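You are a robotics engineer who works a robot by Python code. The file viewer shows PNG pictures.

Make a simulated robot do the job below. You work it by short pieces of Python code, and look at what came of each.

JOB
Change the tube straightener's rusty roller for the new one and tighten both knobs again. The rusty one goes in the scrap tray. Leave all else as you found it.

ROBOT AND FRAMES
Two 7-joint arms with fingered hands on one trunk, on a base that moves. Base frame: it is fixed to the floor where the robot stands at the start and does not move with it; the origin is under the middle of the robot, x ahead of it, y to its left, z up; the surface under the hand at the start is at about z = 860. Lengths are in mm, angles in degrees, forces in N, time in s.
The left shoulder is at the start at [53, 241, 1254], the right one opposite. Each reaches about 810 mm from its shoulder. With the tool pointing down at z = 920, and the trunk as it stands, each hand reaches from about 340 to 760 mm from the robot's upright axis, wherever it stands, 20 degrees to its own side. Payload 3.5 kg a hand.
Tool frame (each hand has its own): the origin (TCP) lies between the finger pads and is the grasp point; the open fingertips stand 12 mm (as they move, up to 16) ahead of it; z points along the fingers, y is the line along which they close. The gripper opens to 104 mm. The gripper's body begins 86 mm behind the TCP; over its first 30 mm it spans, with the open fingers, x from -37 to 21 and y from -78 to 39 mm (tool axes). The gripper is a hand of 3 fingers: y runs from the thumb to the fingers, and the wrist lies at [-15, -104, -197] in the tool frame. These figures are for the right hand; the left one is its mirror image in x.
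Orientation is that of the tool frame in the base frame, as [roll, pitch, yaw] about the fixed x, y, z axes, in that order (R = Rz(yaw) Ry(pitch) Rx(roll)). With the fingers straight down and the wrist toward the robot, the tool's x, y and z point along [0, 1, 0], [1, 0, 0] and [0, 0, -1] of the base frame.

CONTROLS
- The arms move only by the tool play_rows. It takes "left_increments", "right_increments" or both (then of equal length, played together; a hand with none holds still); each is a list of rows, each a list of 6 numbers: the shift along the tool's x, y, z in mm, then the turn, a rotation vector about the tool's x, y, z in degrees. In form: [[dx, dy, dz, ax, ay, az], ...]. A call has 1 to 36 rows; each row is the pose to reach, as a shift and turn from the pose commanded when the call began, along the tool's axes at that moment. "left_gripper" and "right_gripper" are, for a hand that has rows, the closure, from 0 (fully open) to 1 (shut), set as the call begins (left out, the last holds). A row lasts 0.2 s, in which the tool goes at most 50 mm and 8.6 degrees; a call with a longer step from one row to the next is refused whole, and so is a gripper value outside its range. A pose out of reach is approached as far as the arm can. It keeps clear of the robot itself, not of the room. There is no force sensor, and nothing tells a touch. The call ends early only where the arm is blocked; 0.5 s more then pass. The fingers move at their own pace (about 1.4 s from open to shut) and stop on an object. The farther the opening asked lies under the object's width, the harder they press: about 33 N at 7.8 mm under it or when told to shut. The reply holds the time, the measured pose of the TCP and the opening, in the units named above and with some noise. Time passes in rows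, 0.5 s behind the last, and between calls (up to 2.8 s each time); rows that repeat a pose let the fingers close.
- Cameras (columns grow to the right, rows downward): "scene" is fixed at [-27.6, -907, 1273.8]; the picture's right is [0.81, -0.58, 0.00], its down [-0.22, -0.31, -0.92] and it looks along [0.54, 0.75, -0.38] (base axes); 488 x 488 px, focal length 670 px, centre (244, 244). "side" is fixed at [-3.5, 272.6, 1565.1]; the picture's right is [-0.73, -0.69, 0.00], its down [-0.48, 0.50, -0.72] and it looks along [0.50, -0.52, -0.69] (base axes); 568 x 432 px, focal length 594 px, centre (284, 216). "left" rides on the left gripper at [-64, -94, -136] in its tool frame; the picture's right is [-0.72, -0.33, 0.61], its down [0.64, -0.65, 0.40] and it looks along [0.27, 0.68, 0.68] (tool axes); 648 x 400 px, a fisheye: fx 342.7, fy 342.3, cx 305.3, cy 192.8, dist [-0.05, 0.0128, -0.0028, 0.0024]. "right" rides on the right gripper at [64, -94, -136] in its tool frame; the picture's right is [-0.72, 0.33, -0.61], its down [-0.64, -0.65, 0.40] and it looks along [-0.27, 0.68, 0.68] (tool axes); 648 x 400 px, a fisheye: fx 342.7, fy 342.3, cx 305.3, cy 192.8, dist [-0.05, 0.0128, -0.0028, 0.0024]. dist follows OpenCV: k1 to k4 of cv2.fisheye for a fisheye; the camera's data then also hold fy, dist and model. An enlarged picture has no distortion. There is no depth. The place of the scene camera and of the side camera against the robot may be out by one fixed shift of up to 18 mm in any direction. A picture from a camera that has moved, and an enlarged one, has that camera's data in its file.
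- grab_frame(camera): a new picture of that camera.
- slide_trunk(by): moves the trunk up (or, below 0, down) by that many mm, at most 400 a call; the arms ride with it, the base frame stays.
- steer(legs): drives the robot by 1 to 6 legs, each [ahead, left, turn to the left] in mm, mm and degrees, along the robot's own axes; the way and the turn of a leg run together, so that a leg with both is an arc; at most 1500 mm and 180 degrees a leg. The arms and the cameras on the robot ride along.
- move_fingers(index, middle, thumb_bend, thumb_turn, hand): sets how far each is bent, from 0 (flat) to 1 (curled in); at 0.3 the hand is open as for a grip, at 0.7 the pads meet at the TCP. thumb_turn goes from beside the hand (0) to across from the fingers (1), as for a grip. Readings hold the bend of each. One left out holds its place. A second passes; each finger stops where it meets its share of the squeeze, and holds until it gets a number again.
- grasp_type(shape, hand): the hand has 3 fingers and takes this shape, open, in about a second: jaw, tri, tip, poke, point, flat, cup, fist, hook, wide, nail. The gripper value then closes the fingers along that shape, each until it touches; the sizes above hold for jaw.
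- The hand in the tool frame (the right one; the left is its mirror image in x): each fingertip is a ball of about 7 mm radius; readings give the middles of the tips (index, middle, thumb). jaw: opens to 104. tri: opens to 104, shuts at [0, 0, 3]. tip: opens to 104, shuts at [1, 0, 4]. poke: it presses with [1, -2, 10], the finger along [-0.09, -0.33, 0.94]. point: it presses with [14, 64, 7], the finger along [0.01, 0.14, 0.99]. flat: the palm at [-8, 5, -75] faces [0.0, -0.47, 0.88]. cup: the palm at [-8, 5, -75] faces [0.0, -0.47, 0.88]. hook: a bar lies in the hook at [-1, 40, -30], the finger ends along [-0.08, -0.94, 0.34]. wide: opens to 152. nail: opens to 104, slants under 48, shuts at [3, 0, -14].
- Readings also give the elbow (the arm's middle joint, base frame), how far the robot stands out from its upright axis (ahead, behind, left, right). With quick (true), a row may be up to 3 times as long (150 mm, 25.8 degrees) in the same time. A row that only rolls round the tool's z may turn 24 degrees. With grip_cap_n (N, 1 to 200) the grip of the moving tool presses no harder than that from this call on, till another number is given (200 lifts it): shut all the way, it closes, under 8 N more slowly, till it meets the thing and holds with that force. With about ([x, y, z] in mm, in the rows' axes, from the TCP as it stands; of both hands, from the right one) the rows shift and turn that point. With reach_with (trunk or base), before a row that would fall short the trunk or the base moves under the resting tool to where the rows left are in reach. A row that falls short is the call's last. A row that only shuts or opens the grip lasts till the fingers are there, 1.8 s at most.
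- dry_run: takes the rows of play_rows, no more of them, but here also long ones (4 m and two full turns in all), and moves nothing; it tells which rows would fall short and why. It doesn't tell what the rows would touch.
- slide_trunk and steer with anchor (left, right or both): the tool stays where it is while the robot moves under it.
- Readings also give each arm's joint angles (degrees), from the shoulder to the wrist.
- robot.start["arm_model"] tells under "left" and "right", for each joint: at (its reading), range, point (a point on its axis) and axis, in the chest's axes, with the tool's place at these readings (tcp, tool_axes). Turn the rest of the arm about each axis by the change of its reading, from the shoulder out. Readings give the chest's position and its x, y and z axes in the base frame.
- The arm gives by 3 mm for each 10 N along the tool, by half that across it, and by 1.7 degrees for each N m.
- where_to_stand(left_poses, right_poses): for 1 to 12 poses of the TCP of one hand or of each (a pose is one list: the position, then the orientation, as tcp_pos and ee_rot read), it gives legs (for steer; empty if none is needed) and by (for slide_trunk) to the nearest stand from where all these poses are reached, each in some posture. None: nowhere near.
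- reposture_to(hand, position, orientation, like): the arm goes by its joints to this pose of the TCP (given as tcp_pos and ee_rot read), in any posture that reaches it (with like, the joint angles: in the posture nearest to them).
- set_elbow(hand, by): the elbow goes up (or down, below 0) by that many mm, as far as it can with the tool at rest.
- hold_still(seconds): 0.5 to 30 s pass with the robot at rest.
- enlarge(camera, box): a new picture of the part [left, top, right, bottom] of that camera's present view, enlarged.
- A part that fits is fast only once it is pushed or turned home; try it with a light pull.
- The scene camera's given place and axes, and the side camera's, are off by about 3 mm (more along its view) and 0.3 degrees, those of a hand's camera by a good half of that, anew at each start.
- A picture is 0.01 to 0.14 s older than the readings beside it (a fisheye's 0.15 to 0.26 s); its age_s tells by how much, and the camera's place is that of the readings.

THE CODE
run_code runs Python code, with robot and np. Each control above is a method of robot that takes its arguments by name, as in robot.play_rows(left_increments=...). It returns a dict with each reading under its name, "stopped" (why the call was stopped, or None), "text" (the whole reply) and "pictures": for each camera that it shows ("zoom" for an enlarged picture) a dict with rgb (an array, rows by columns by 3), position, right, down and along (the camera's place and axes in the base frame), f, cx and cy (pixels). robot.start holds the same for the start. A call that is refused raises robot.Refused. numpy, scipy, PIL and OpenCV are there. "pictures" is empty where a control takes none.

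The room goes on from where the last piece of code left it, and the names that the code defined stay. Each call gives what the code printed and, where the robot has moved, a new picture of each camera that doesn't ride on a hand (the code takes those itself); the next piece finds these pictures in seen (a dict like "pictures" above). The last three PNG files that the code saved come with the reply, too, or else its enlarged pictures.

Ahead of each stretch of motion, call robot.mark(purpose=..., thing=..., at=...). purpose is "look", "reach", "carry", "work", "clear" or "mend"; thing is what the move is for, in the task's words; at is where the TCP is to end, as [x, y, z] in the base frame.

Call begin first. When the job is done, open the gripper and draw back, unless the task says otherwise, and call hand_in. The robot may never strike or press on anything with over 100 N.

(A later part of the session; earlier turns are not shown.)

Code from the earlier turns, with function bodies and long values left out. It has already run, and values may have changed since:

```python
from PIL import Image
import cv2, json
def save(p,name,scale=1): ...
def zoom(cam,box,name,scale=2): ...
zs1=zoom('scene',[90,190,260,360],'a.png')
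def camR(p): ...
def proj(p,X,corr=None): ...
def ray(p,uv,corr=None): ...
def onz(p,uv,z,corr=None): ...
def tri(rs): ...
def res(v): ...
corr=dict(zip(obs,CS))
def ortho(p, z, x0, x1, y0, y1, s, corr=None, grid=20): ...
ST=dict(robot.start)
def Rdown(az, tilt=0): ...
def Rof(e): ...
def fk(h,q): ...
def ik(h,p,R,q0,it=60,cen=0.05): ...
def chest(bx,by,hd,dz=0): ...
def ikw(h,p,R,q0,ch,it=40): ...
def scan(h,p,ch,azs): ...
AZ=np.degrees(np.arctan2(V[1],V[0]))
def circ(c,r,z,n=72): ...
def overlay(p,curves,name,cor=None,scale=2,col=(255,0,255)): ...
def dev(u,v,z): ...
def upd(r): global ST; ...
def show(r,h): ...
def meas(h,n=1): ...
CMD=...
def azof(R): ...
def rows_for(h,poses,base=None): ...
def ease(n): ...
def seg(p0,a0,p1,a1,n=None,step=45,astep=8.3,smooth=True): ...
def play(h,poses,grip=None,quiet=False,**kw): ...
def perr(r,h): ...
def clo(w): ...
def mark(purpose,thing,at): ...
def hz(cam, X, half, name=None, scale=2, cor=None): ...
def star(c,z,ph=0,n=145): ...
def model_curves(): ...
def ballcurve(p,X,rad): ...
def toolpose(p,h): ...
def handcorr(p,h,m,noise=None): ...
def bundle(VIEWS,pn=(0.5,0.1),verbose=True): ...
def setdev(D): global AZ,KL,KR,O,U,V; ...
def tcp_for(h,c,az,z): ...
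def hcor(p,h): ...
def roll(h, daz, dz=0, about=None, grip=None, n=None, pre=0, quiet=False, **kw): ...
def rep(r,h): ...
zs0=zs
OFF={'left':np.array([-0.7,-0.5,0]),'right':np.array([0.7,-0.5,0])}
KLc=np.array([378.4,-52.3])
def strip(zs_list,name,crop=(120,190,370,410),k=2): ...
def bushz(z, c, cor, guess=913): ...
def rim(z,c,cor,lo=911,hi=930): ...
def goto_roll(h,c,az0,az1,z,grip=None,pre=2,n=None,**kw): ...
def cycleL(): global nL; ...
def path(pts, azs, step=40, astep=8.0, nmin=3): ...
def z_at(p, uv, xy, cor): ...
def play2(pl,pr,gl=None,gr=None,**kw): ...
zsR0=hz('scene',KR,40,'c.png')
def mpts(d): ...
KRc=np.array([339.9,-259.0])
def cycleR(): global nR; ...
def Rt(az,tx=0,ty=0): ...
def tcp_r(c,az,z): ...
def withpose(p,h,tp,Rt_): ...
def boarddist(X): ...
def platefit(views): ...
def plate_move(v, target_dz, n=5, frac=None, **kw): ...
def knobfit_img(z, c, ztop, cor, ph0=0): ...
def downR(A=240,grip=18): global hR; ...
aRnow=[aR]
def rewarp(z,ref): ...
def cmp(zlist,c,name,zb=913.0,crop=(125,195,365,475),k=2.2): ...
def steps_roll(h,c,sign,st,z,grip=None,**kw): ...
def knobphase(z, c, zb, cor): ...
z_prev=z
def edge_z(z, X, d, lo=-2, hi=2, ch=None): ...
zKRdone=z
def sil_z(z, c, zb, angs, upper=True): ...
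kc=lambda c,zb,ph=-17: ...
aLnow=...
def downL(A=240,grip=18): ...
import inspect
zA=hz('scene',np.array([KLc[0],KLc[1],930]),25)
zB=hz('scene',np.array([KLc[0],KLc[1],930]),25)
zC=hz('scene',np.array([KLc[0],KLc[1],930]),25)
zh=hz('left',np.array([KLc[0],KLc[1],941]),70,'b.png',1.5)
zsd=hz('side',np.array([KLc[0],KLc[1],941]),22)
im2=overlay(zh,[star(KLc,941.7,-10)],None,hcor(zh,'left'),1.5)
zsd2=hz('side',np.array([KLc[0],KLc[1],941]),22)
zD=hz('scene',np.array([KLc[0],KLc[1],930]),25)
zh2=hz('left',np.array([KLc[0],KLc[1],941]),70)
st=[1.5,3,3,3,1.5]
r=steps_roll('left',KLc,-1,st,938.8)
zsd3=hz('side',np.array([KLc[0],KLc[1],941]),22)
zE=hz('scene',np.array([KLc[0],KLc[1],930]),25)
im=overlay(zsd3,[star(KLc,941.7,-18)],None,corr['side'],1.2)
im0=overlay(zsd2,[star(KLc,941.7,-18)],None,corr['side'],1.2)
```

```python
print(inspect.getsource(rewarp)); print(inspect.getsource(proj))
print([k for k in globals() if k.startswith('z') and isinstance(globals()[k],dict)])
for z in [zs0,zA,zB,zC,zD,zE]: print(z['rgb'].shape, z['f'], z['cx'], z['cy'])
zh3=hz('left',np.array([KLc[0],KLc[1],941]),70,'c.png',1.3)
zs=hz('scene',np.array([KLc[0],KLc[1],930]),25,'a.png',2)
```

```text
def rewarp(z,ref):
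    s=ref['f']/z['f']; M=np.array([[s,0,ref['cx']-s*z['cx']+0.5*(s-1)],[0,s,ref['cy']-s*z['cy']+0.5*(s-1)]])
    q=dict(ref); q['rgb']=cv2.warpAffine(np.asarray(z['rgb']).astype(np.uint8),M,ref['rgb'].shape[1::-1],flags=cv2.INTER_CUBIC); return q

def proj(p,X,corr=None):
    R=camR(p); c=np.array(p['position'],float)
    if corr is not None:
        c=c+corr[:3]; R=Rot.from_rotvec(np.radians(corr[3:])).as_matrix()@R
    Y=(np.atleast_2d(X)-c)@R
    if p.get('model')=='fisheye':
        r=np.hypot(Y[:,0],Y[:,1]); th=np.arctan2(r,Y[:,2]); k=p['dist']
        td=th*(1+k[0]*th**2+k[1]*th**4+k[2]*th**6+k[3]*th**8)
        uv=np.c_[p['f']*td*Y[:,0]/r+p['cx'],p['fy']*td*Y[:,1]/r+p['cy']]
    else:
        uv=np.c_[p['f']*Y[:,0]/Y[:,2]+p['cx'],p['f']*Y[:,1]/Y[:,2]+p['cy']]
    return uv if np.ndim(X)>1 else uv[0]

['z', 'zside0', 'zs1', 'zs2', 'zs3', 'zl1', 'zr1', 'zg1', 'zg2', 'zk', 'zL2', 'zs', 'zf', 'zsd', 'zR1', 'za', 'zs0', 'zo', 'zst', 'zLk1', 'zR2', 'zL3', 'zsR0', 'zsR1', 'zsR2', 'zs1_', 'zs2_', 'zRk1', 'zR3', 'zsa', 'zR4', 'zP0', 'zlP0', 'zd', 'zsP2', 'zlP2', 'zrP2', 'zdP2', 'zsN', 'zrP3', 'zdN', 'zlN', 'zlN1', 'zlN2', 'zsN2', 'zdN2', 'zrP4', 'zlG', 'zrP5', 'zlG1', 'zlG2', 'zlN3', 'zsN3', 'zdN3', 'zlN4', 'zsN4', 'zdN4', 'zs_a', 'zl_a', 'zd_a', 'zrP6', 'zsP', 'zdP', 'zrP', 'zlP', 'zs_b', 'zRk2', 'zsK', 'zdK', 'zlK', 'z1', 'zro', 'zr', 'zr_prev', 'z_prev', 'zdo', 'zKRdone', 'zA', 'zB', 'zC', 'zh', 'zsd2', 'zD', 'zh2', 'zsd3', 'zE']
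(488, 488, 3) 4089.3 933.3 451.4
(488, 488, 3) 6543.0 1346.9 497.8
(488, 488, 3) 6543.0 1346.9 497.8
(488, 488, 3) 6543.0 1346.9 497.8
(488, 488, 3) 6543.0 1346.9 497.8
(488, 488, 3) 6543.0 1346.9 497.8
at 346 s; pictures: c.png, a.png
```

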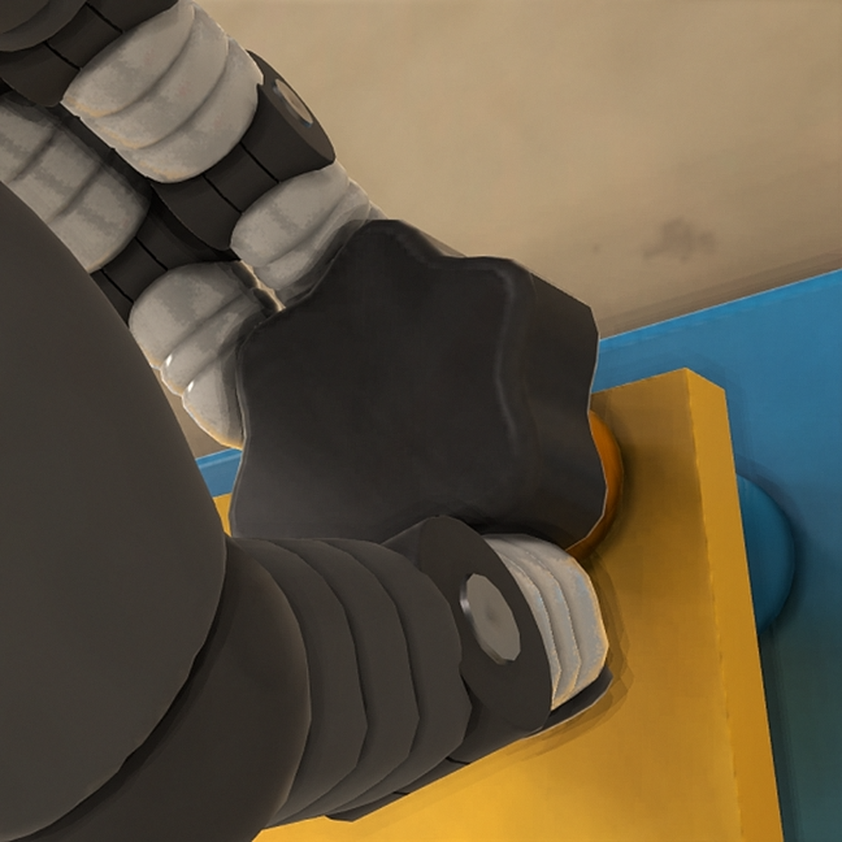

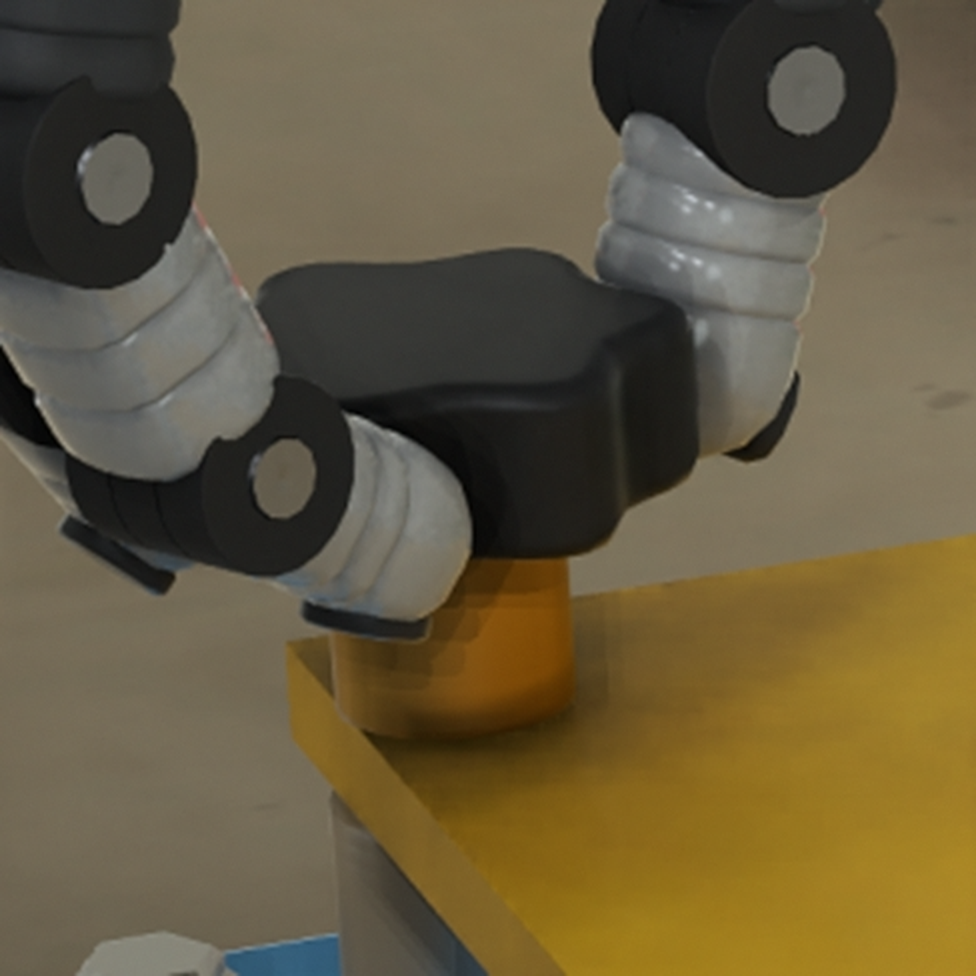

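```python
from scipy.optimize import least_squares
from scipy.ndimage import map_coordinates, gaussian_filter
def knob_edges(z,c,cor):
    im=np.asarray(z['rgb']).astype(float); g=im.mean(2)
    ctr=proj(z,np.array([c[0],c[1],935.]),cor); s=z['f']/np.linalg.norm(np.array(z['position'])-np.array([c[0],c[1],935.]))
    top=[];bot=[]
    for u in np.arange(int(ctr[0]-16*s),int(ctr[0]+16*s),2):
        col=im[:,u-1:u+2].mean(1); gg=col[:,0]
        # top: background (brown) -> dark
        for lst,v0,v1,sg in ((top,ctr[1]-15.5*s,ctr[1]-8*s,-1),(bot,ctr[1]+7*s,ctr[1]+15*s,1)):
            d=np.gradient(gaussian_filter(gg,0.8))*sg
            vs=np.arange(int(v0),int(v1)); i=vs[np.argmax(d[vs])]
            k=int(round(1.0*s))
            out=col[i+sg*k]; ins=col[i-sg*k]
            if d[i]>4 and out[0]-out[2]>17 and ins[0]<75 and abs(ins[0]-ins[2])<12 and out[0]>70:
                w=np.clip(d[i-3:i+4],0,None); lst.append((u+0.5,(w*np.arange(i-3,i+4)).sum()/w.sum()+0.5))
    return np.array(top),np.array(bot),s
def sil(z,c,cor,ph,dz,sh):
    r0,a,zt,zb,b,b2,dx=sh
    th=np.linspace(0,2*np.pi,721); r=r0-a*np.cos(6*(th-np.radians(AZ+ph)))
    rt=np.array(z['right']); cx=c[0]+dx*rt[0]; cy=c[1]+dx*rt[1]
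    def ring(dr,zz): return proj(z,np.c_[cx+(r-dr)*np.cos(th),cy+(r-dr)*np.sin(th),np.full(len(th),zz+dz)],cor)
    return ring(b,zt),ring(b2,zb)
def env(uv,us,fn):
    out=[]
    for u in us:
        d=uv[:,0]-u; i=np.where(d[:-1]*d[1:]<=0)[0]
        if len(i)==0: out.append(uv[np.argmin(abs(d)),1]); continue
        t=d[i]/(d[i]-d[i+1]+1e-12); out.append(fn(uv[i,1]+t*(uv[i+1,1]-uv[i,1])))
    return np.array(out)
def fitall(zl,c,ph0,names):
    E=[knob_edges(z,c,corr['scene']) for z in zl]; n=len(zl)
    def res(p):
        sh=[17.3,p[0],p[1],p[2],p[3],p[4],p[5]]; R=[]
        for k,(z,(T,B,s)) in enumerate(zip(zl,E)):
            dz=0 if k==0 else p[6+n+k-1]
            t,b=sil(z,c,corr['scene'],p[6+k],dz,sh)
            if len(T): R.append((env(t,T[:,0],np.min)-T[:,1])/s)
            if len(B): R.append((env(b,B[:,0],np.max)-B[:,1])/s)
        return np.concatenate(R)
    p0=np.r_[1.7,942,928,0.5,0.3,0,ph0,np.zeros(n-1)]
    f=least_squares(res,p0,loss='cauchy',f_scale=0.08)
    p=f.x; print('shape',np.round(p[:6],2),'med res',np.median(abs(f.fun)))
    ims=[]
    for k in range(n):
        dz=0 if k==0 else p[6+n+k-1]
        print(names[k],'phase %.1f dz %.3f'%(p[6+k],dz),len(E[k][0]),len(E[k][1]))
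        z=zl[k]; sc=6543/z['f']*1.3
        im=cv2.resize(np.asarray(z['rgb']).astype(np.uint8),None,fx=sc,fy=sc,interpolation=cv2.INTER_CUBIC)
        t,b=sil(z,c,corr['scene'],p[6+k],dz,[17.3,*p[:6]])
        for C in (t,b): cv2.polylines(im,[((C*sc-0.5)*16).astype(np.int32)],False,(255,0,255),1,cv2.LINE_AA,4)
        for P in list(E[k][0])+list(E[k][1]): cv2.circle(im,(int(P[0]*sc),int(P[1]*sc)),1,(0,255,0),-1)
        ct=(proj(z,np.array([c[0],c[1],935.]),corr['scene'])*sc).astype(int)
        ims.append(im[max(0,ct[1]-150):ct[1]+150,ct[0]-200:ct[0]+200])
    H=min(i.shape[0] for i in ims); ims=[i[:H] for i in ims]
    while len(ims)%3: ims.append(ims[0]*0)
    return p,np.vstack([np.hstack(ims[i:i+3]) for i in range(0,len(ims),3)])
p,im=fitall([zs0,zA,zB,zC,zD,zE],KLc,[-10,-12,-12,-7,-18,-47],'found A B C D E'.split())
Image.fromarray(im).save('a.png')
```

```text
shape [  1.68 942.49 929.43   0.84   0.72   0.17] med res 0.03555069920705539
found phase -14.0 dz 0.000 65 25
A phase -6.8 dz 0.954 11 46
B phase -6.4 dz 0.095 103 73
C phase -5.3 dz -0.039 6 47
D phase -17.5 dz -0.139 34 36
E phase -41.8 dz -0.149 83 51
at 346 s; pictures: a.png
```

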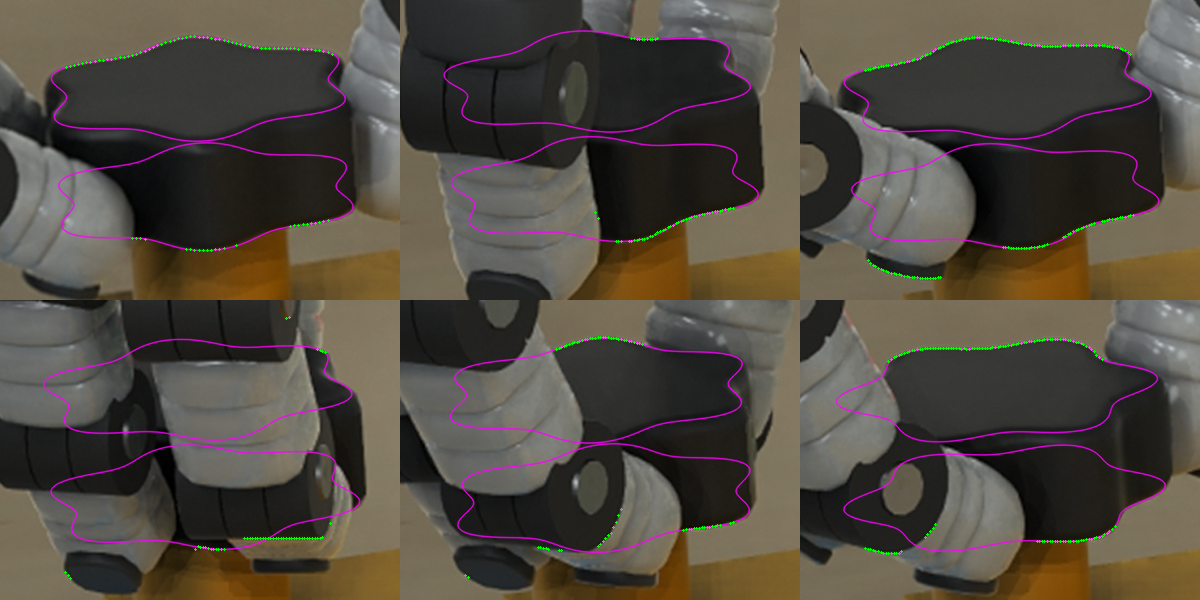

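```python
for i in range(4):
    r=robot.grab_frame(camera='left')
    print([k for k in r.keys()] if i==0 else '', r.get('left_tcp_pos'), r.get('left_ee_rot'), r.get('left_fingertips'), r.get('left_bend'))
print(ST["left joints allow a turn about the tool's z of"])
p,im=fitall([zsR0,zKRdone],KRc,[0,0],['found','done'])
Image.fromarray(im).save('a.png')
```

```text
['stopped', 'text', 'taken', 'pictures'] None None None None
 None None None None
 None None None None
 None None None None
[80.0, -80.0]
shape [  1.72 942.29 929.28   0.76   0.83  -0.02] med res 0.03202836615518424
found phase -0.4 dz 0.000 79 73
done phase 0.7 dz -0.064 80 78
at 346 s; pictures: a.png
```

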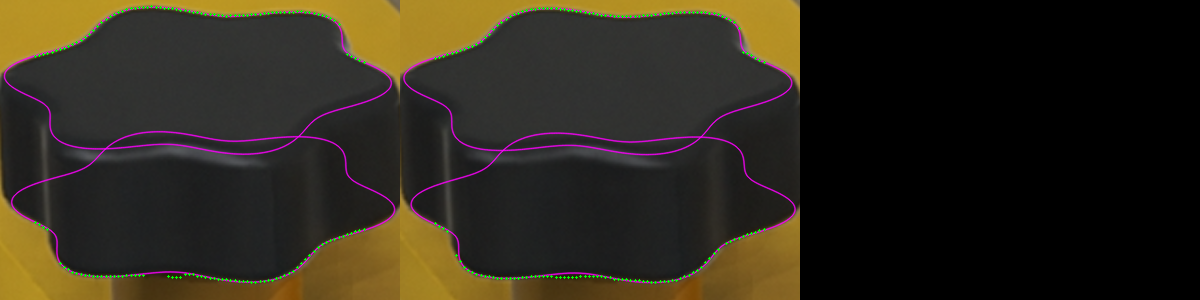

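```python
st=[1.5,3,4,4,4,3.5,2]
r=steps_roll('left',KLc,-1,st,938.8); aLnow[0]-=sum(st)
print(aLnow, r['left_fingertips'], r['left_bend'])
zF=hz('scene',np.array([KLc[0],KLc[1],930]),25)
p,im=fitall([zs0,zB,zD,zE,zF],KLc,[-14,-6,-17,-42,-50],'found B D E F'.split())
Image.fromarray(im).save('a.png')
zh4=hz('left',np.array([KLc[0],KLc[1],941]),70,'c.png',1.3)
```

```text
t 348.1 stop None left [378.  -56.  939.5] az 170.9 err [ 0.22 -3.1   0.7 ] [-0.13  0.43  1.29] w 22.0 q [  88    9 -102   56  119 -100 -133] tips [  0.1  20.7   3.5  13.1  15.6   4.1  -1.7 -22.3   3.3]
[np.float64(-190.3889682365657)] [[0.1, 20.7, 3.5], [13.1, 15.6, 4.1], [-1.7, -22.3, 3.3]] [0.59, 0.63, 0.58, 1.0]
shape [  1.7  942.49 929.41   0.84   0.76   0.17] med res 0.03166388988108878
found phase -13.9 dz 0.000 65 25
B phase -6.4 dz 0.096 103 73
D phase -17.4 dz -0.141 34 36
E phase -41.7 dz -0.149 83 51
F phase -49.0 dz -0.175 104 45
at 348 s; pictures: scene, side, a.png, c.png
```

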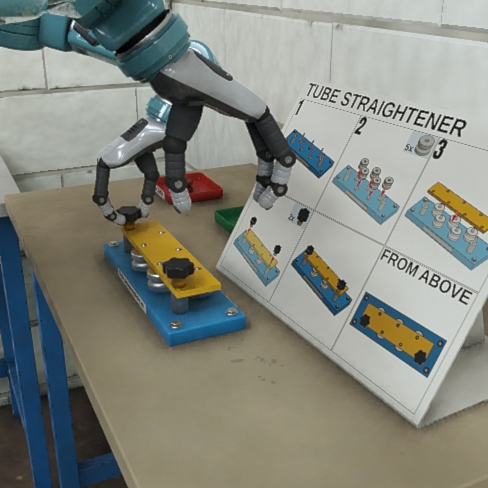

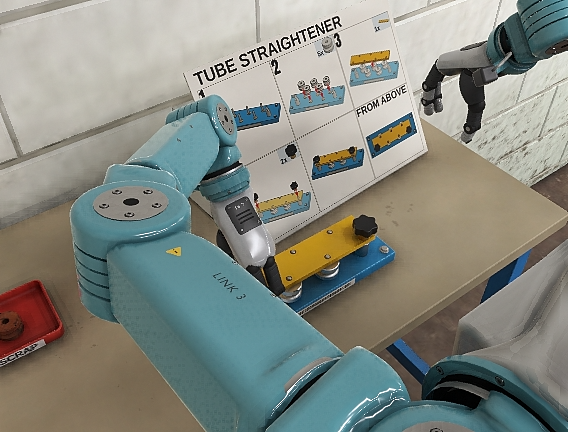

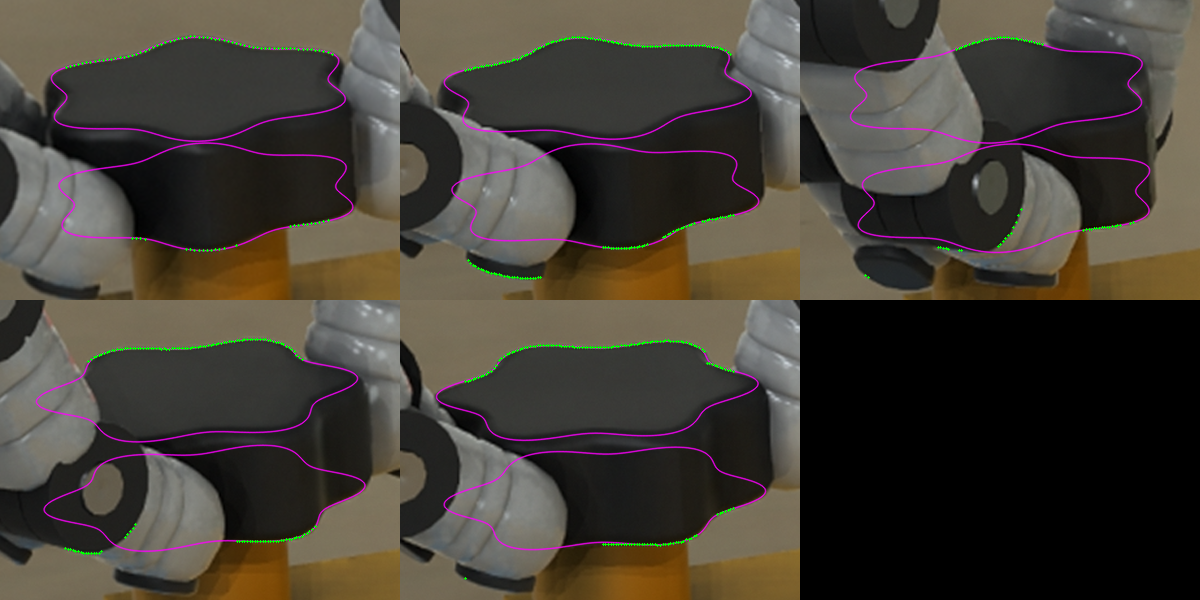

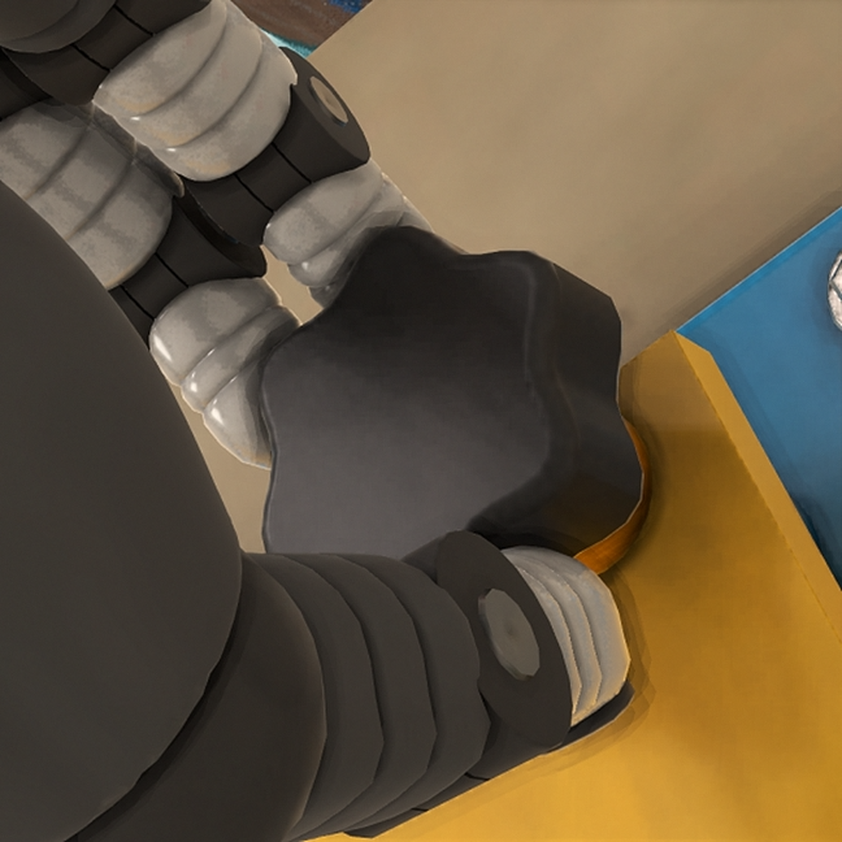

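```python
names=['zside0','zs1','zs2','zs3','zf','za','zs0','zo','zst','zsR0','zsR1','zsR2','zs1_','zs2_','zsa','zsK','z1','z_prev','zKRdone','zr']
ims=[]
for n in names:
    z=globals()[n]
    if 'rgb' not in z: print(n,'no'); continue
    im=cv2.resize(np.asarray(z['rgb']).astype(np.uint8),(300,300)); cv2.putText(im,n,(4,20),0,0.7,(255,255,0),2); ims.append(im)
    print(n,z['position'],z['f'])
while len(ims)%5: ims.append(ims[0]*0)
Image.fromarray(np.vstack([np.hstack(ims[i:i+5]) for i in range(0,len(ims),5)])).save('a.png')
```

```text
zside0 [  -3.5  272.6 1565.1] 1508.1
zs1 [ -27.6 -907.  1273.8] 1924.4
zs2 [ -27.6 -907.  1273.8] 4089.3
zs3 [  -3.5  272.6 1565.1] 2563.7
zf [ 482.7   -4.5 1122.3] 1064.1
za [ 370.4 -430.  1033. ] 1446.1
zs0 [ -27.6 -907.  1273.8] 4089.3
zo [ -27.6 -907.  1273.8] 4089.3
zst [ -27.6 -907.  1273.8] 6543.0
zsR0 [ -27.6 -907.  1273.8] 4089.3
zsR1 [ -27.6 -907.  1273.8] 4089.3
zsR2 [ -27.6 -907.  1273.8] 4089.3
zs1_ [ -27.6 -907.  1273.8] 4089.3
zs2_ [ -27.6 -907.  1273.8] 4089.3
zsa [ -27.6 -907.  1273.8] 2974.1
zsK [ -27.6 -907.  1273.8] 4089.3
z1 [ -27.6 -907.  1273.8] 4089.3
z_prev [ -27.6 -907.  1273.8] 4089.3
zKRdone [ -27.6 -907.  1273.8] 4089.3
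zr [ 317.2 -150.1 1073.6] 1716.5
at 348 s; pictures: a.png
```

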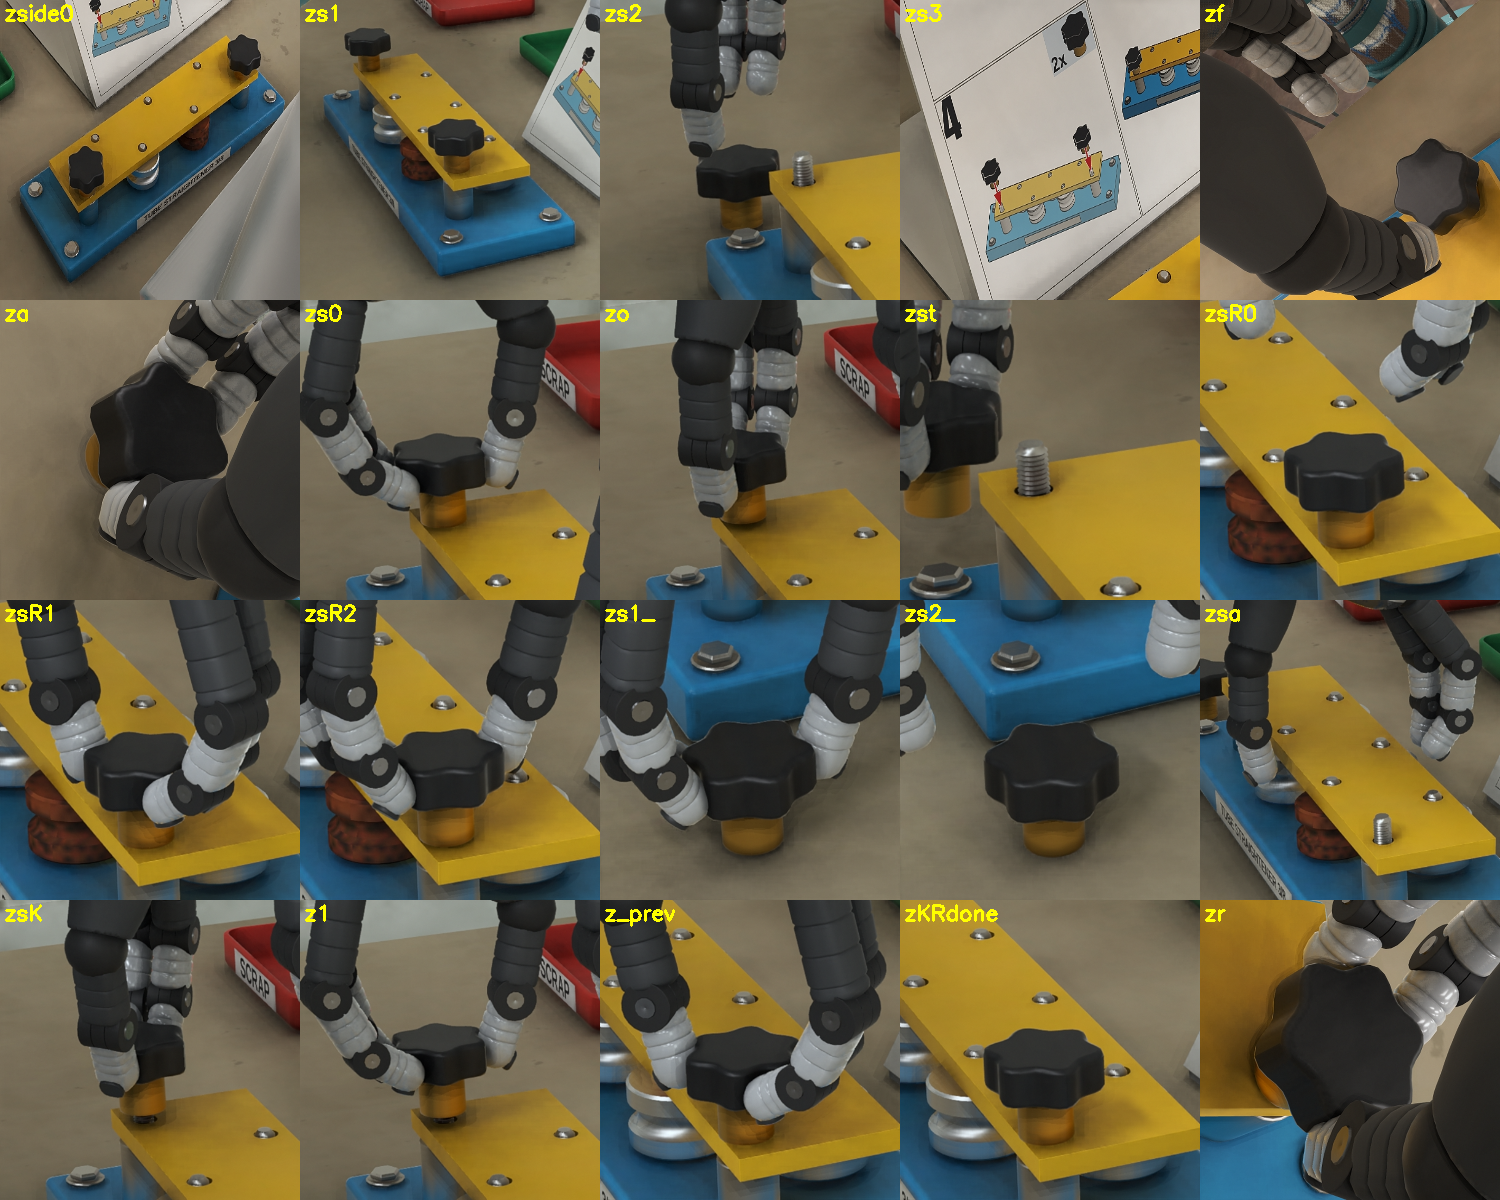

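```python
ref=zB
q=rewarp(zs1,ref)
p,im=fitall([q,zs0,zB,zD,zE,zF],KLc,[0,-14,-6,-17,-42,-50],'untouched firstgrip B D E F'.split())
Image.fromarray(im).save('a.png')
q=rewarp(zs1,zsR0)
p,im=fitall([q,zsR0,z_prev,zKRdone],KRc,[0,0,0,0],'untouched found prev done'.split())
Image.fromarray(im).save('b.png')
```

```text
shape [  1.7  942.57 929.52   0.86   0.73   0.18] med res 0.03703683461635528
untouched phase 0.0 dz 0.000 102 79
firstgrip phase -14.1 dz -0.078 65 25
B phase -6.4 dz 0.018 103 73
D phase -17.5 dz -0.221 34 36
E phase -41.9 dz -0.226 83 51
F phase -49.0 dz -0.251 104 45
shape [  1.7  942.24 929.24   0.81   0.88  -0.02] med res 0.03700369330699092
untouched phase -0.8 dz 0.000 77 67
found phase -0.3 dz 0.045 79 73
prev phase -28.8 dz 0.136 79 34
done phase 0.8 dz -0.018 80 78
at 348 s; pictures: a.png, b.png
```

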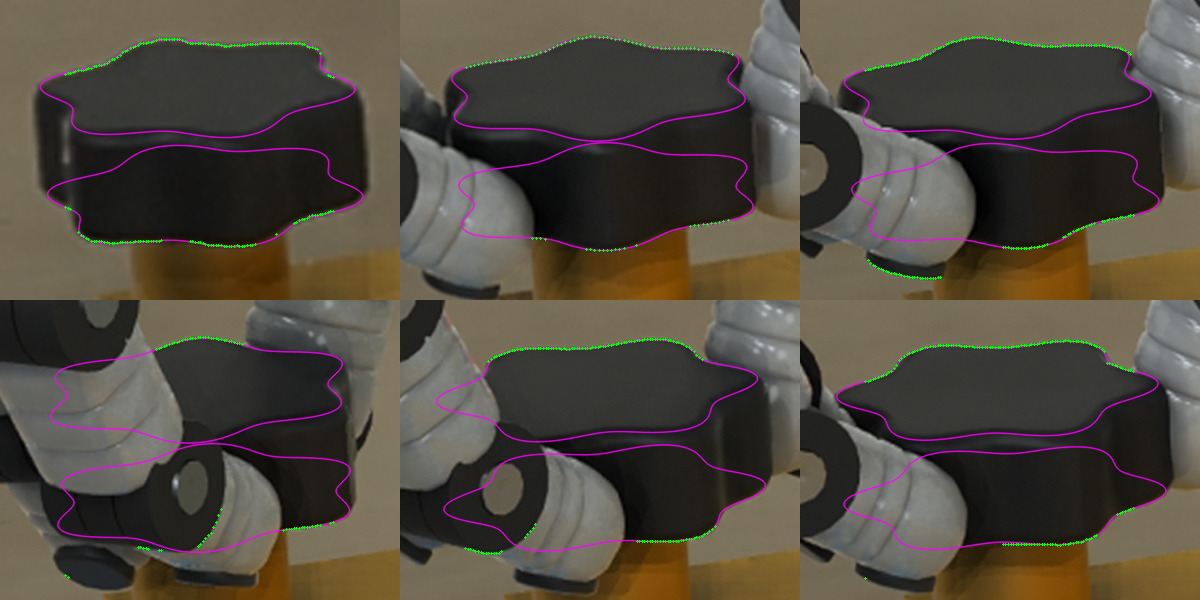

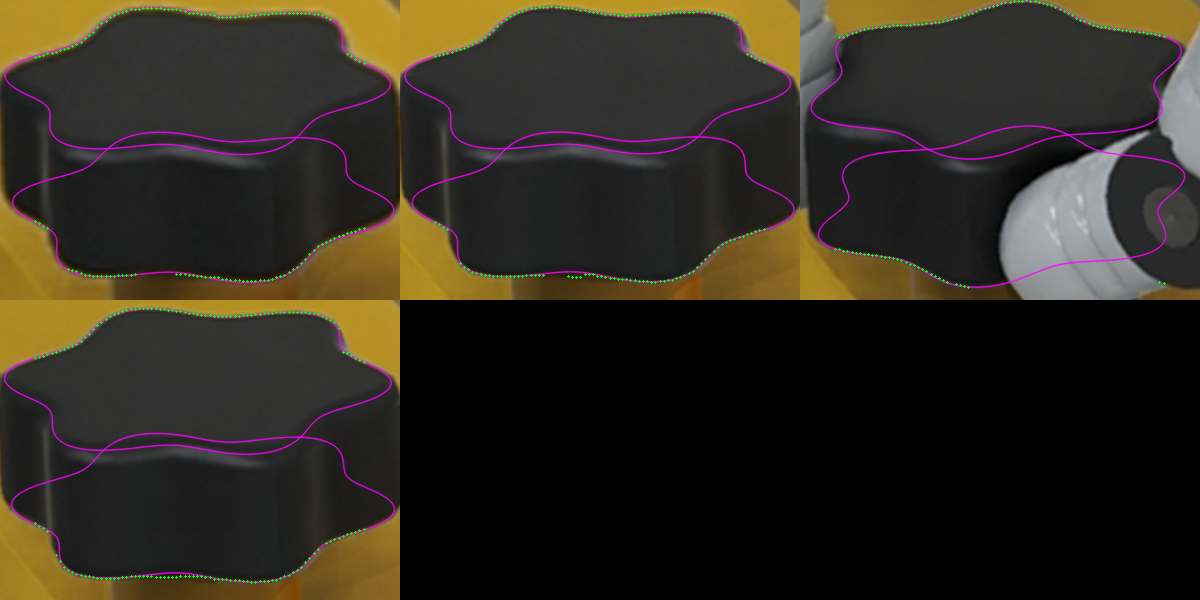

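```python
mark('clear','left knob',[KLc[0],KLc[1],941.0])
r=steps_roll('left',KLc,+1,[1,2,3,3,2,1],940.5,grip=clo(58)); aLnow[0]+=12
zG=hz('scene',np.array([KLc[0],KLc[1],930]),25)
q=rewarp(zs1,zB)
p,im=fitall([q,zB,zD,zE,zF,zG],KLc,[0,-6,-17,-42,-50,-50],'untouched B D E F G'.split())
Image.fromarray(im).save('a.png')
save(zG,'b.png',1.6)
```

```text
t 350.0 stop None left [377.9 -52.8 941.2] az -178.2 err [-0.02  0.21  0.7 ] [0.09 0.5  0.19] w 57.7 q [  88   13 -102   59  122  -96 -124] tips [ -6.2  36.    3.7  11.3  36.2   3.5   0.  -37.2   3. ]
shape [  1.71 942.57 929.52   0.85   0.73   0.17] med res 0.03667259009392741
untouched phase 0.0 dz 0.000 102 79
B phase -6.4 dz 0.014 103 73
D phase -17.5 dz -0.225 34 36
E phase -41.9 dz -0.231 83 51
F phase -49.0 dz -0.256 104 45
G phase -49.3 dz -0.076 103 79
at 350 s; pictures: scene, side, a.png, b.png
```

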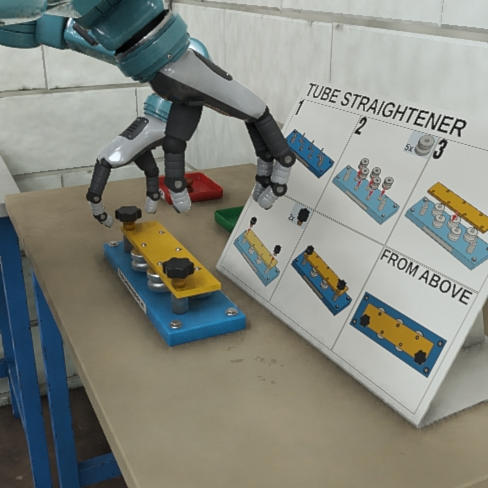

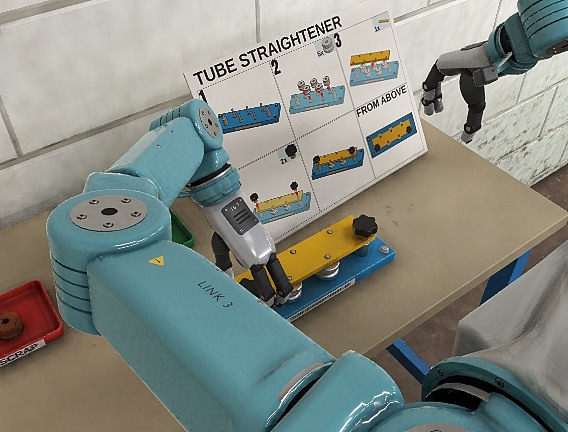

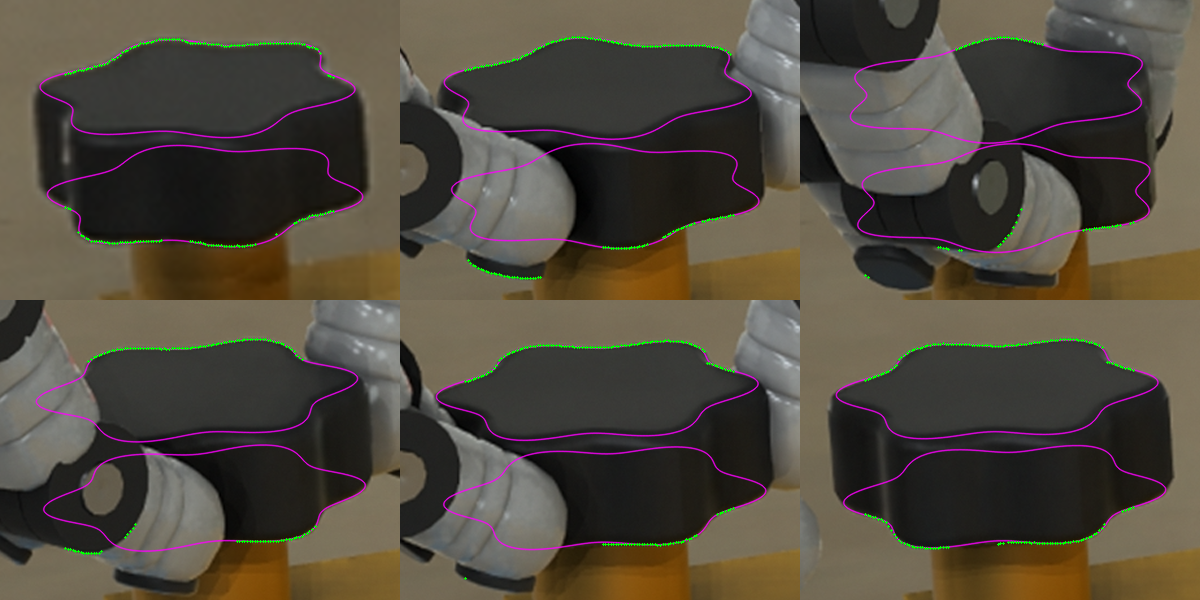

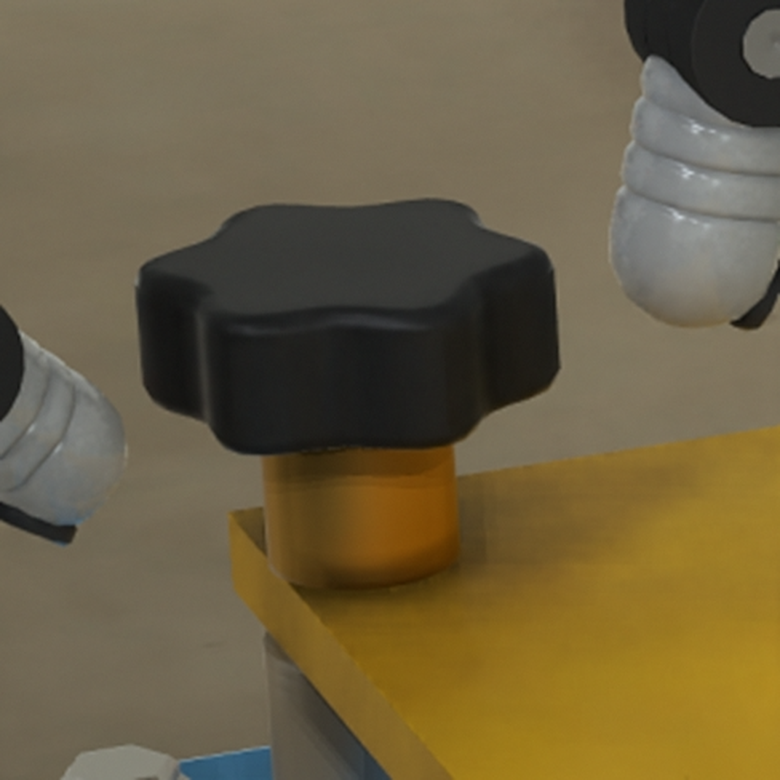

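```python
def samebox(z,cam='scene',W=488,H=488,f0=670,c0=(244,244)):
    s=z['f']/f0; l=c0[0]-z['cx']/s; t=c0[1]-z['cy']/s
    return [int(round(l)),int(round(t)),int(round(l+z['rgb'].shape[1]/s)),int(round(t+z['rgb'].shape[0]/s))]
b1=samebox(zs1); b2=samebox(zsR0); print(b1,b2)
n1=[robot.enlarge(camera='scene',box=b1)['pictures']['zoom'] for _ in range(2)]
n2=[robot.enlarge(camera='scene',box=b2)['pictures']['zoom'] for _ in range(2)]
print(n1[0]['cx'],zs1['cx'],n1[0]['cy'],zs1['cy'],n2[0]['cx'],zsR0['cx'],n2[0]['cy'],zsR0['cy'])
p,im=fitall([rewarp(z,zB) for z in [zs1]+n1],KLc,[0,-49,-49],'L_untouched now now'.split())
p,im=fitall([rewarp(z,zsR0) for z in [zs1]+n1]+[zsR0,zKRdone]+n2,KRc,[0]*7,'R_untouched now now found done now now'.split())
Image.fromarray(np.hstack([zs1['rgb'],n1[0]['rgb']]).astype(np.uint8)).resize((1600,800),Image.BICUBIC).save('a.png')
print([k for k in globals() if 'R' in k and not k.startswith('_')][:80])
print(OFF)
```

```text
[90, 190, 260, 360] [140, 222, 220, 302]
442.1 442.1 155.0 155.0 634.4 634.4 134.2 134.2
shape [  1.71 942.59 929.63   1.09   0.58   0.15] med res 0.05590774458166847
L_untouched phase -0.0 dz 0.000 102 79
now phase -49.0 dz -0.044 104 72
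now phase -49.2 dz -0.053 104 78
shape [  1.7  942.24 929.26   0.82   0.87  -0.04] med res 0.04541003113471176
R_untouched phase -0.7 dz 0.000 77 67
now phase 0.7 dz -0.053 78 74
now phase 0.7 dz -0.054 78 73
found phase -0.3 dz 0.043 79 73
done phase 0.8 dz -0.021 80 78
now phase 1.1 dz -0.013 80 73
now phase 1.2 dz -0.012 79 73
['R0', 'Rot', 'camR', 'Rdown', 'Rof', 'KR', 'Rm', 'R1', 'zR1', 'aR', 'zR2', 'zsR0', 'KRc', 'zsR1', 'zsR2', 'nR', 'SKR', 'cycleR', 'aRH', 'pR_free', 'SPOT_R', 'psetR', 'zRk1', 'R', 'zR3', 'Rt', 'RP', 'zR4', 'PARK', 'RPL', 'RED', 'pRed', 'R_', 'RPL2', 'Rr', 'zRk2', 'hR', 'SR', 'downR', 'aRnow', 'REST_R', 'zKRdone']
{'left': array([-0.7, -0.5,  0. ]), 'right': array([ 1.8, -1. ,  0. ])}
at 350 s; pictures: a.png
```

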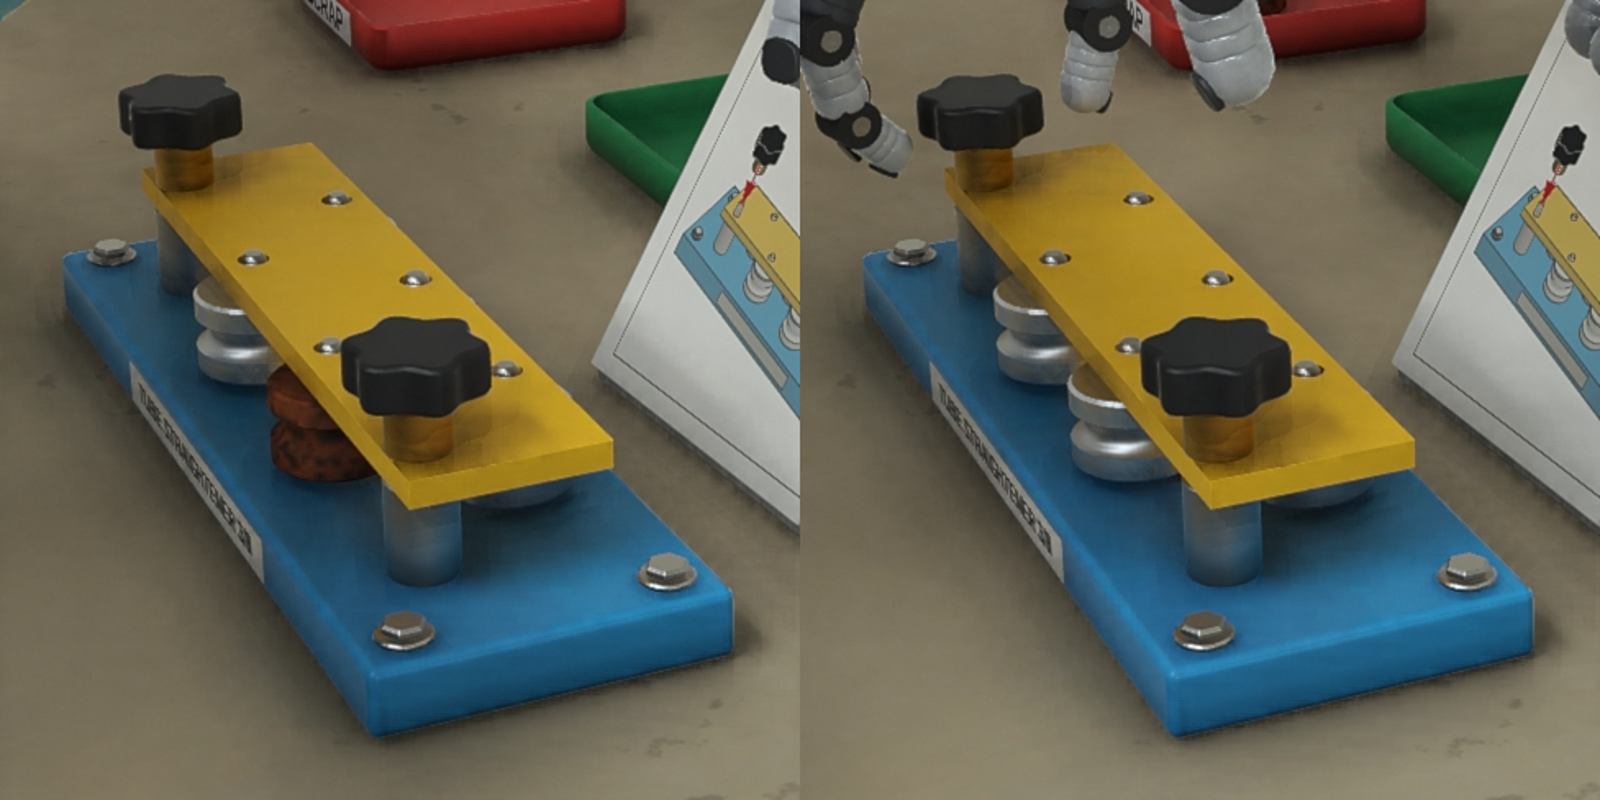

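```python
p0=CMD['left'][0]; a0=aLnow[0]
endL=np.array([365,70,1065.])
mark('clear','left knob',endL)
PL=path([p0,[p0[0],p0[1],1020],endL],[a0,a0+8,-115])
print(len(PL)); d=robot.dry_run(left_increments=rows_for('left',PL)); print(d['text'][:300])
r=play('left',PL); aLnow[0]=-115
aS=AZ+53
pk=np.array([KRc[0],KRc[1],939.3])-Rdown(aS)@OFF['right']
PR=path([CMD['right'][0],[pk[0],pk[1],1035],[pk[0],pk[1],990],pk],[-20,aS,aS,aS],step=36)
print(len(PR)); d=robot.dry_run(right_increments=rows_for('right',PR)); print(d['text'][:300])
print(np.round([p for p,_ in PR],0))
```

```text
12
every row is in reach
left fingertips at the last pose, as now bent (base frame): [[344.0, 40.0, 1062.0], [359.0, 33.0, 1062.0], [380.0, 104.0, 1063.0]]
t 352.7 stop None left [ 364.7   70.3 1063.7] az -114.8 err [-0.3  0.3 -1.3] [ 0.  -0.   0.2] w 57.7 q [ 104   58 -100  102  128  -70  -69]
14
every row is in reach
right fingertips at the last pose, as now bent (base frame): [[366.0, -229.0, 936.0], [378.0, -242.0, 936.0], [314.0, -286.0, 937.0]]
[[ 311. -398. 1069.]
 [ 312. -390. 1068.]
 [ 315. -378. 1065.]
 [ 319. -362. 1060.]
 [ 323. -345. 1056.]
 [ 326. -328. 1052.]
 [ 330. -310. 1047.]
 [ 334. -293. 1041.]
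 [ 338. -276. 1033.]
 [ 342. -260. 1016.]
 [ 342. -260.  983.]
 [ 342. -260.  959.]
 [ 342. -260.  944.]
 [ 342. -260.  939.]]
at 353 s; pictures: scene, side
```

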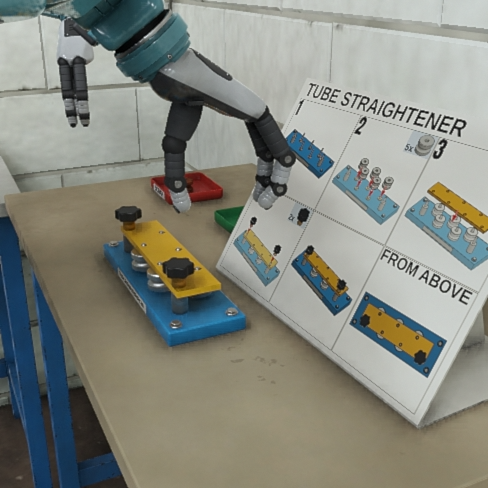

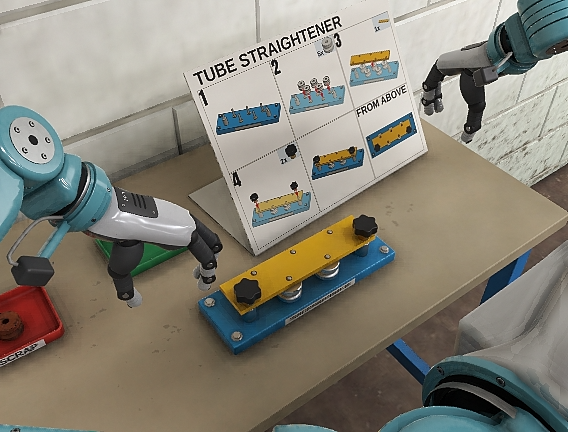

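```python
mark('reach','right knob',pk)
r=play('right',PR,grip=clo(54)); aRnow[0]=aS
mark('work','right knob',pk)
st=[0.2,0.3,0.5,2,4,5,5,5,5,5,4,3,1]
r=steps_roll('right',KRc,-1,st,939.0,grip=clo(10)); aRnow[0]-=sum(st)
print(sum(st),aRnow)
zH=robot.enlarge(camera='scene',box=b2)['pictures']['zoom']
zsdR=hz('side',np.array([KRc[0],KRc[1],941]),22)
Image.fromarray(overlay(zsdR,[star(KRc,941.7,0)],None,corr['side'],1.3)).save('b.png')
zhR=hz('right',np.array([KRc[0],KRc[1],941]),70)
Image.fromarray(overlay(zhR,[star(KRc,941.7,0)],None,hcor(zhR,'right'),1.2)).save('c.png')
p,im=fitall([zsR0,zKRdone,zH],KRc,[0,0,-20],'found done H'.split()); Image.fromarray(im).save('a.png')
```

```text
t 356.0 stop None right [ 341.8 -257.3  939.3] az 42.4 err [-0.05  2.35  0.  ] [-0.09 -0.35 -0.01] w 54.3 q [  92   46 -110  113   60  -36   29]
t 359.0 stop None right [ 340.5 -257.9  938.7] az 3.9 err [-0.47  2.86 -0.3 ] [ 0.6  -0.07  1.49] w 21.2 q [  84   41 -102  122   35  -68   81] tips [  2.5  19.3   4.1 -12.1  18.1   3.3  -8.3 -22.4   1.8]
40.0 [np.float64(2.4110317634343232)]
shape [  1.7  942.31 929.29   0.82   0.82  -0.03] med res 0.03271381785490962
found phase -0.3 dz 0.000 79 73
done phase 0.7 dz -0.063 80 78
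H phase -18.4 dz -0.218 57 45
at 359 s; pictures: scene, side, b.png, c.png, a.png
```

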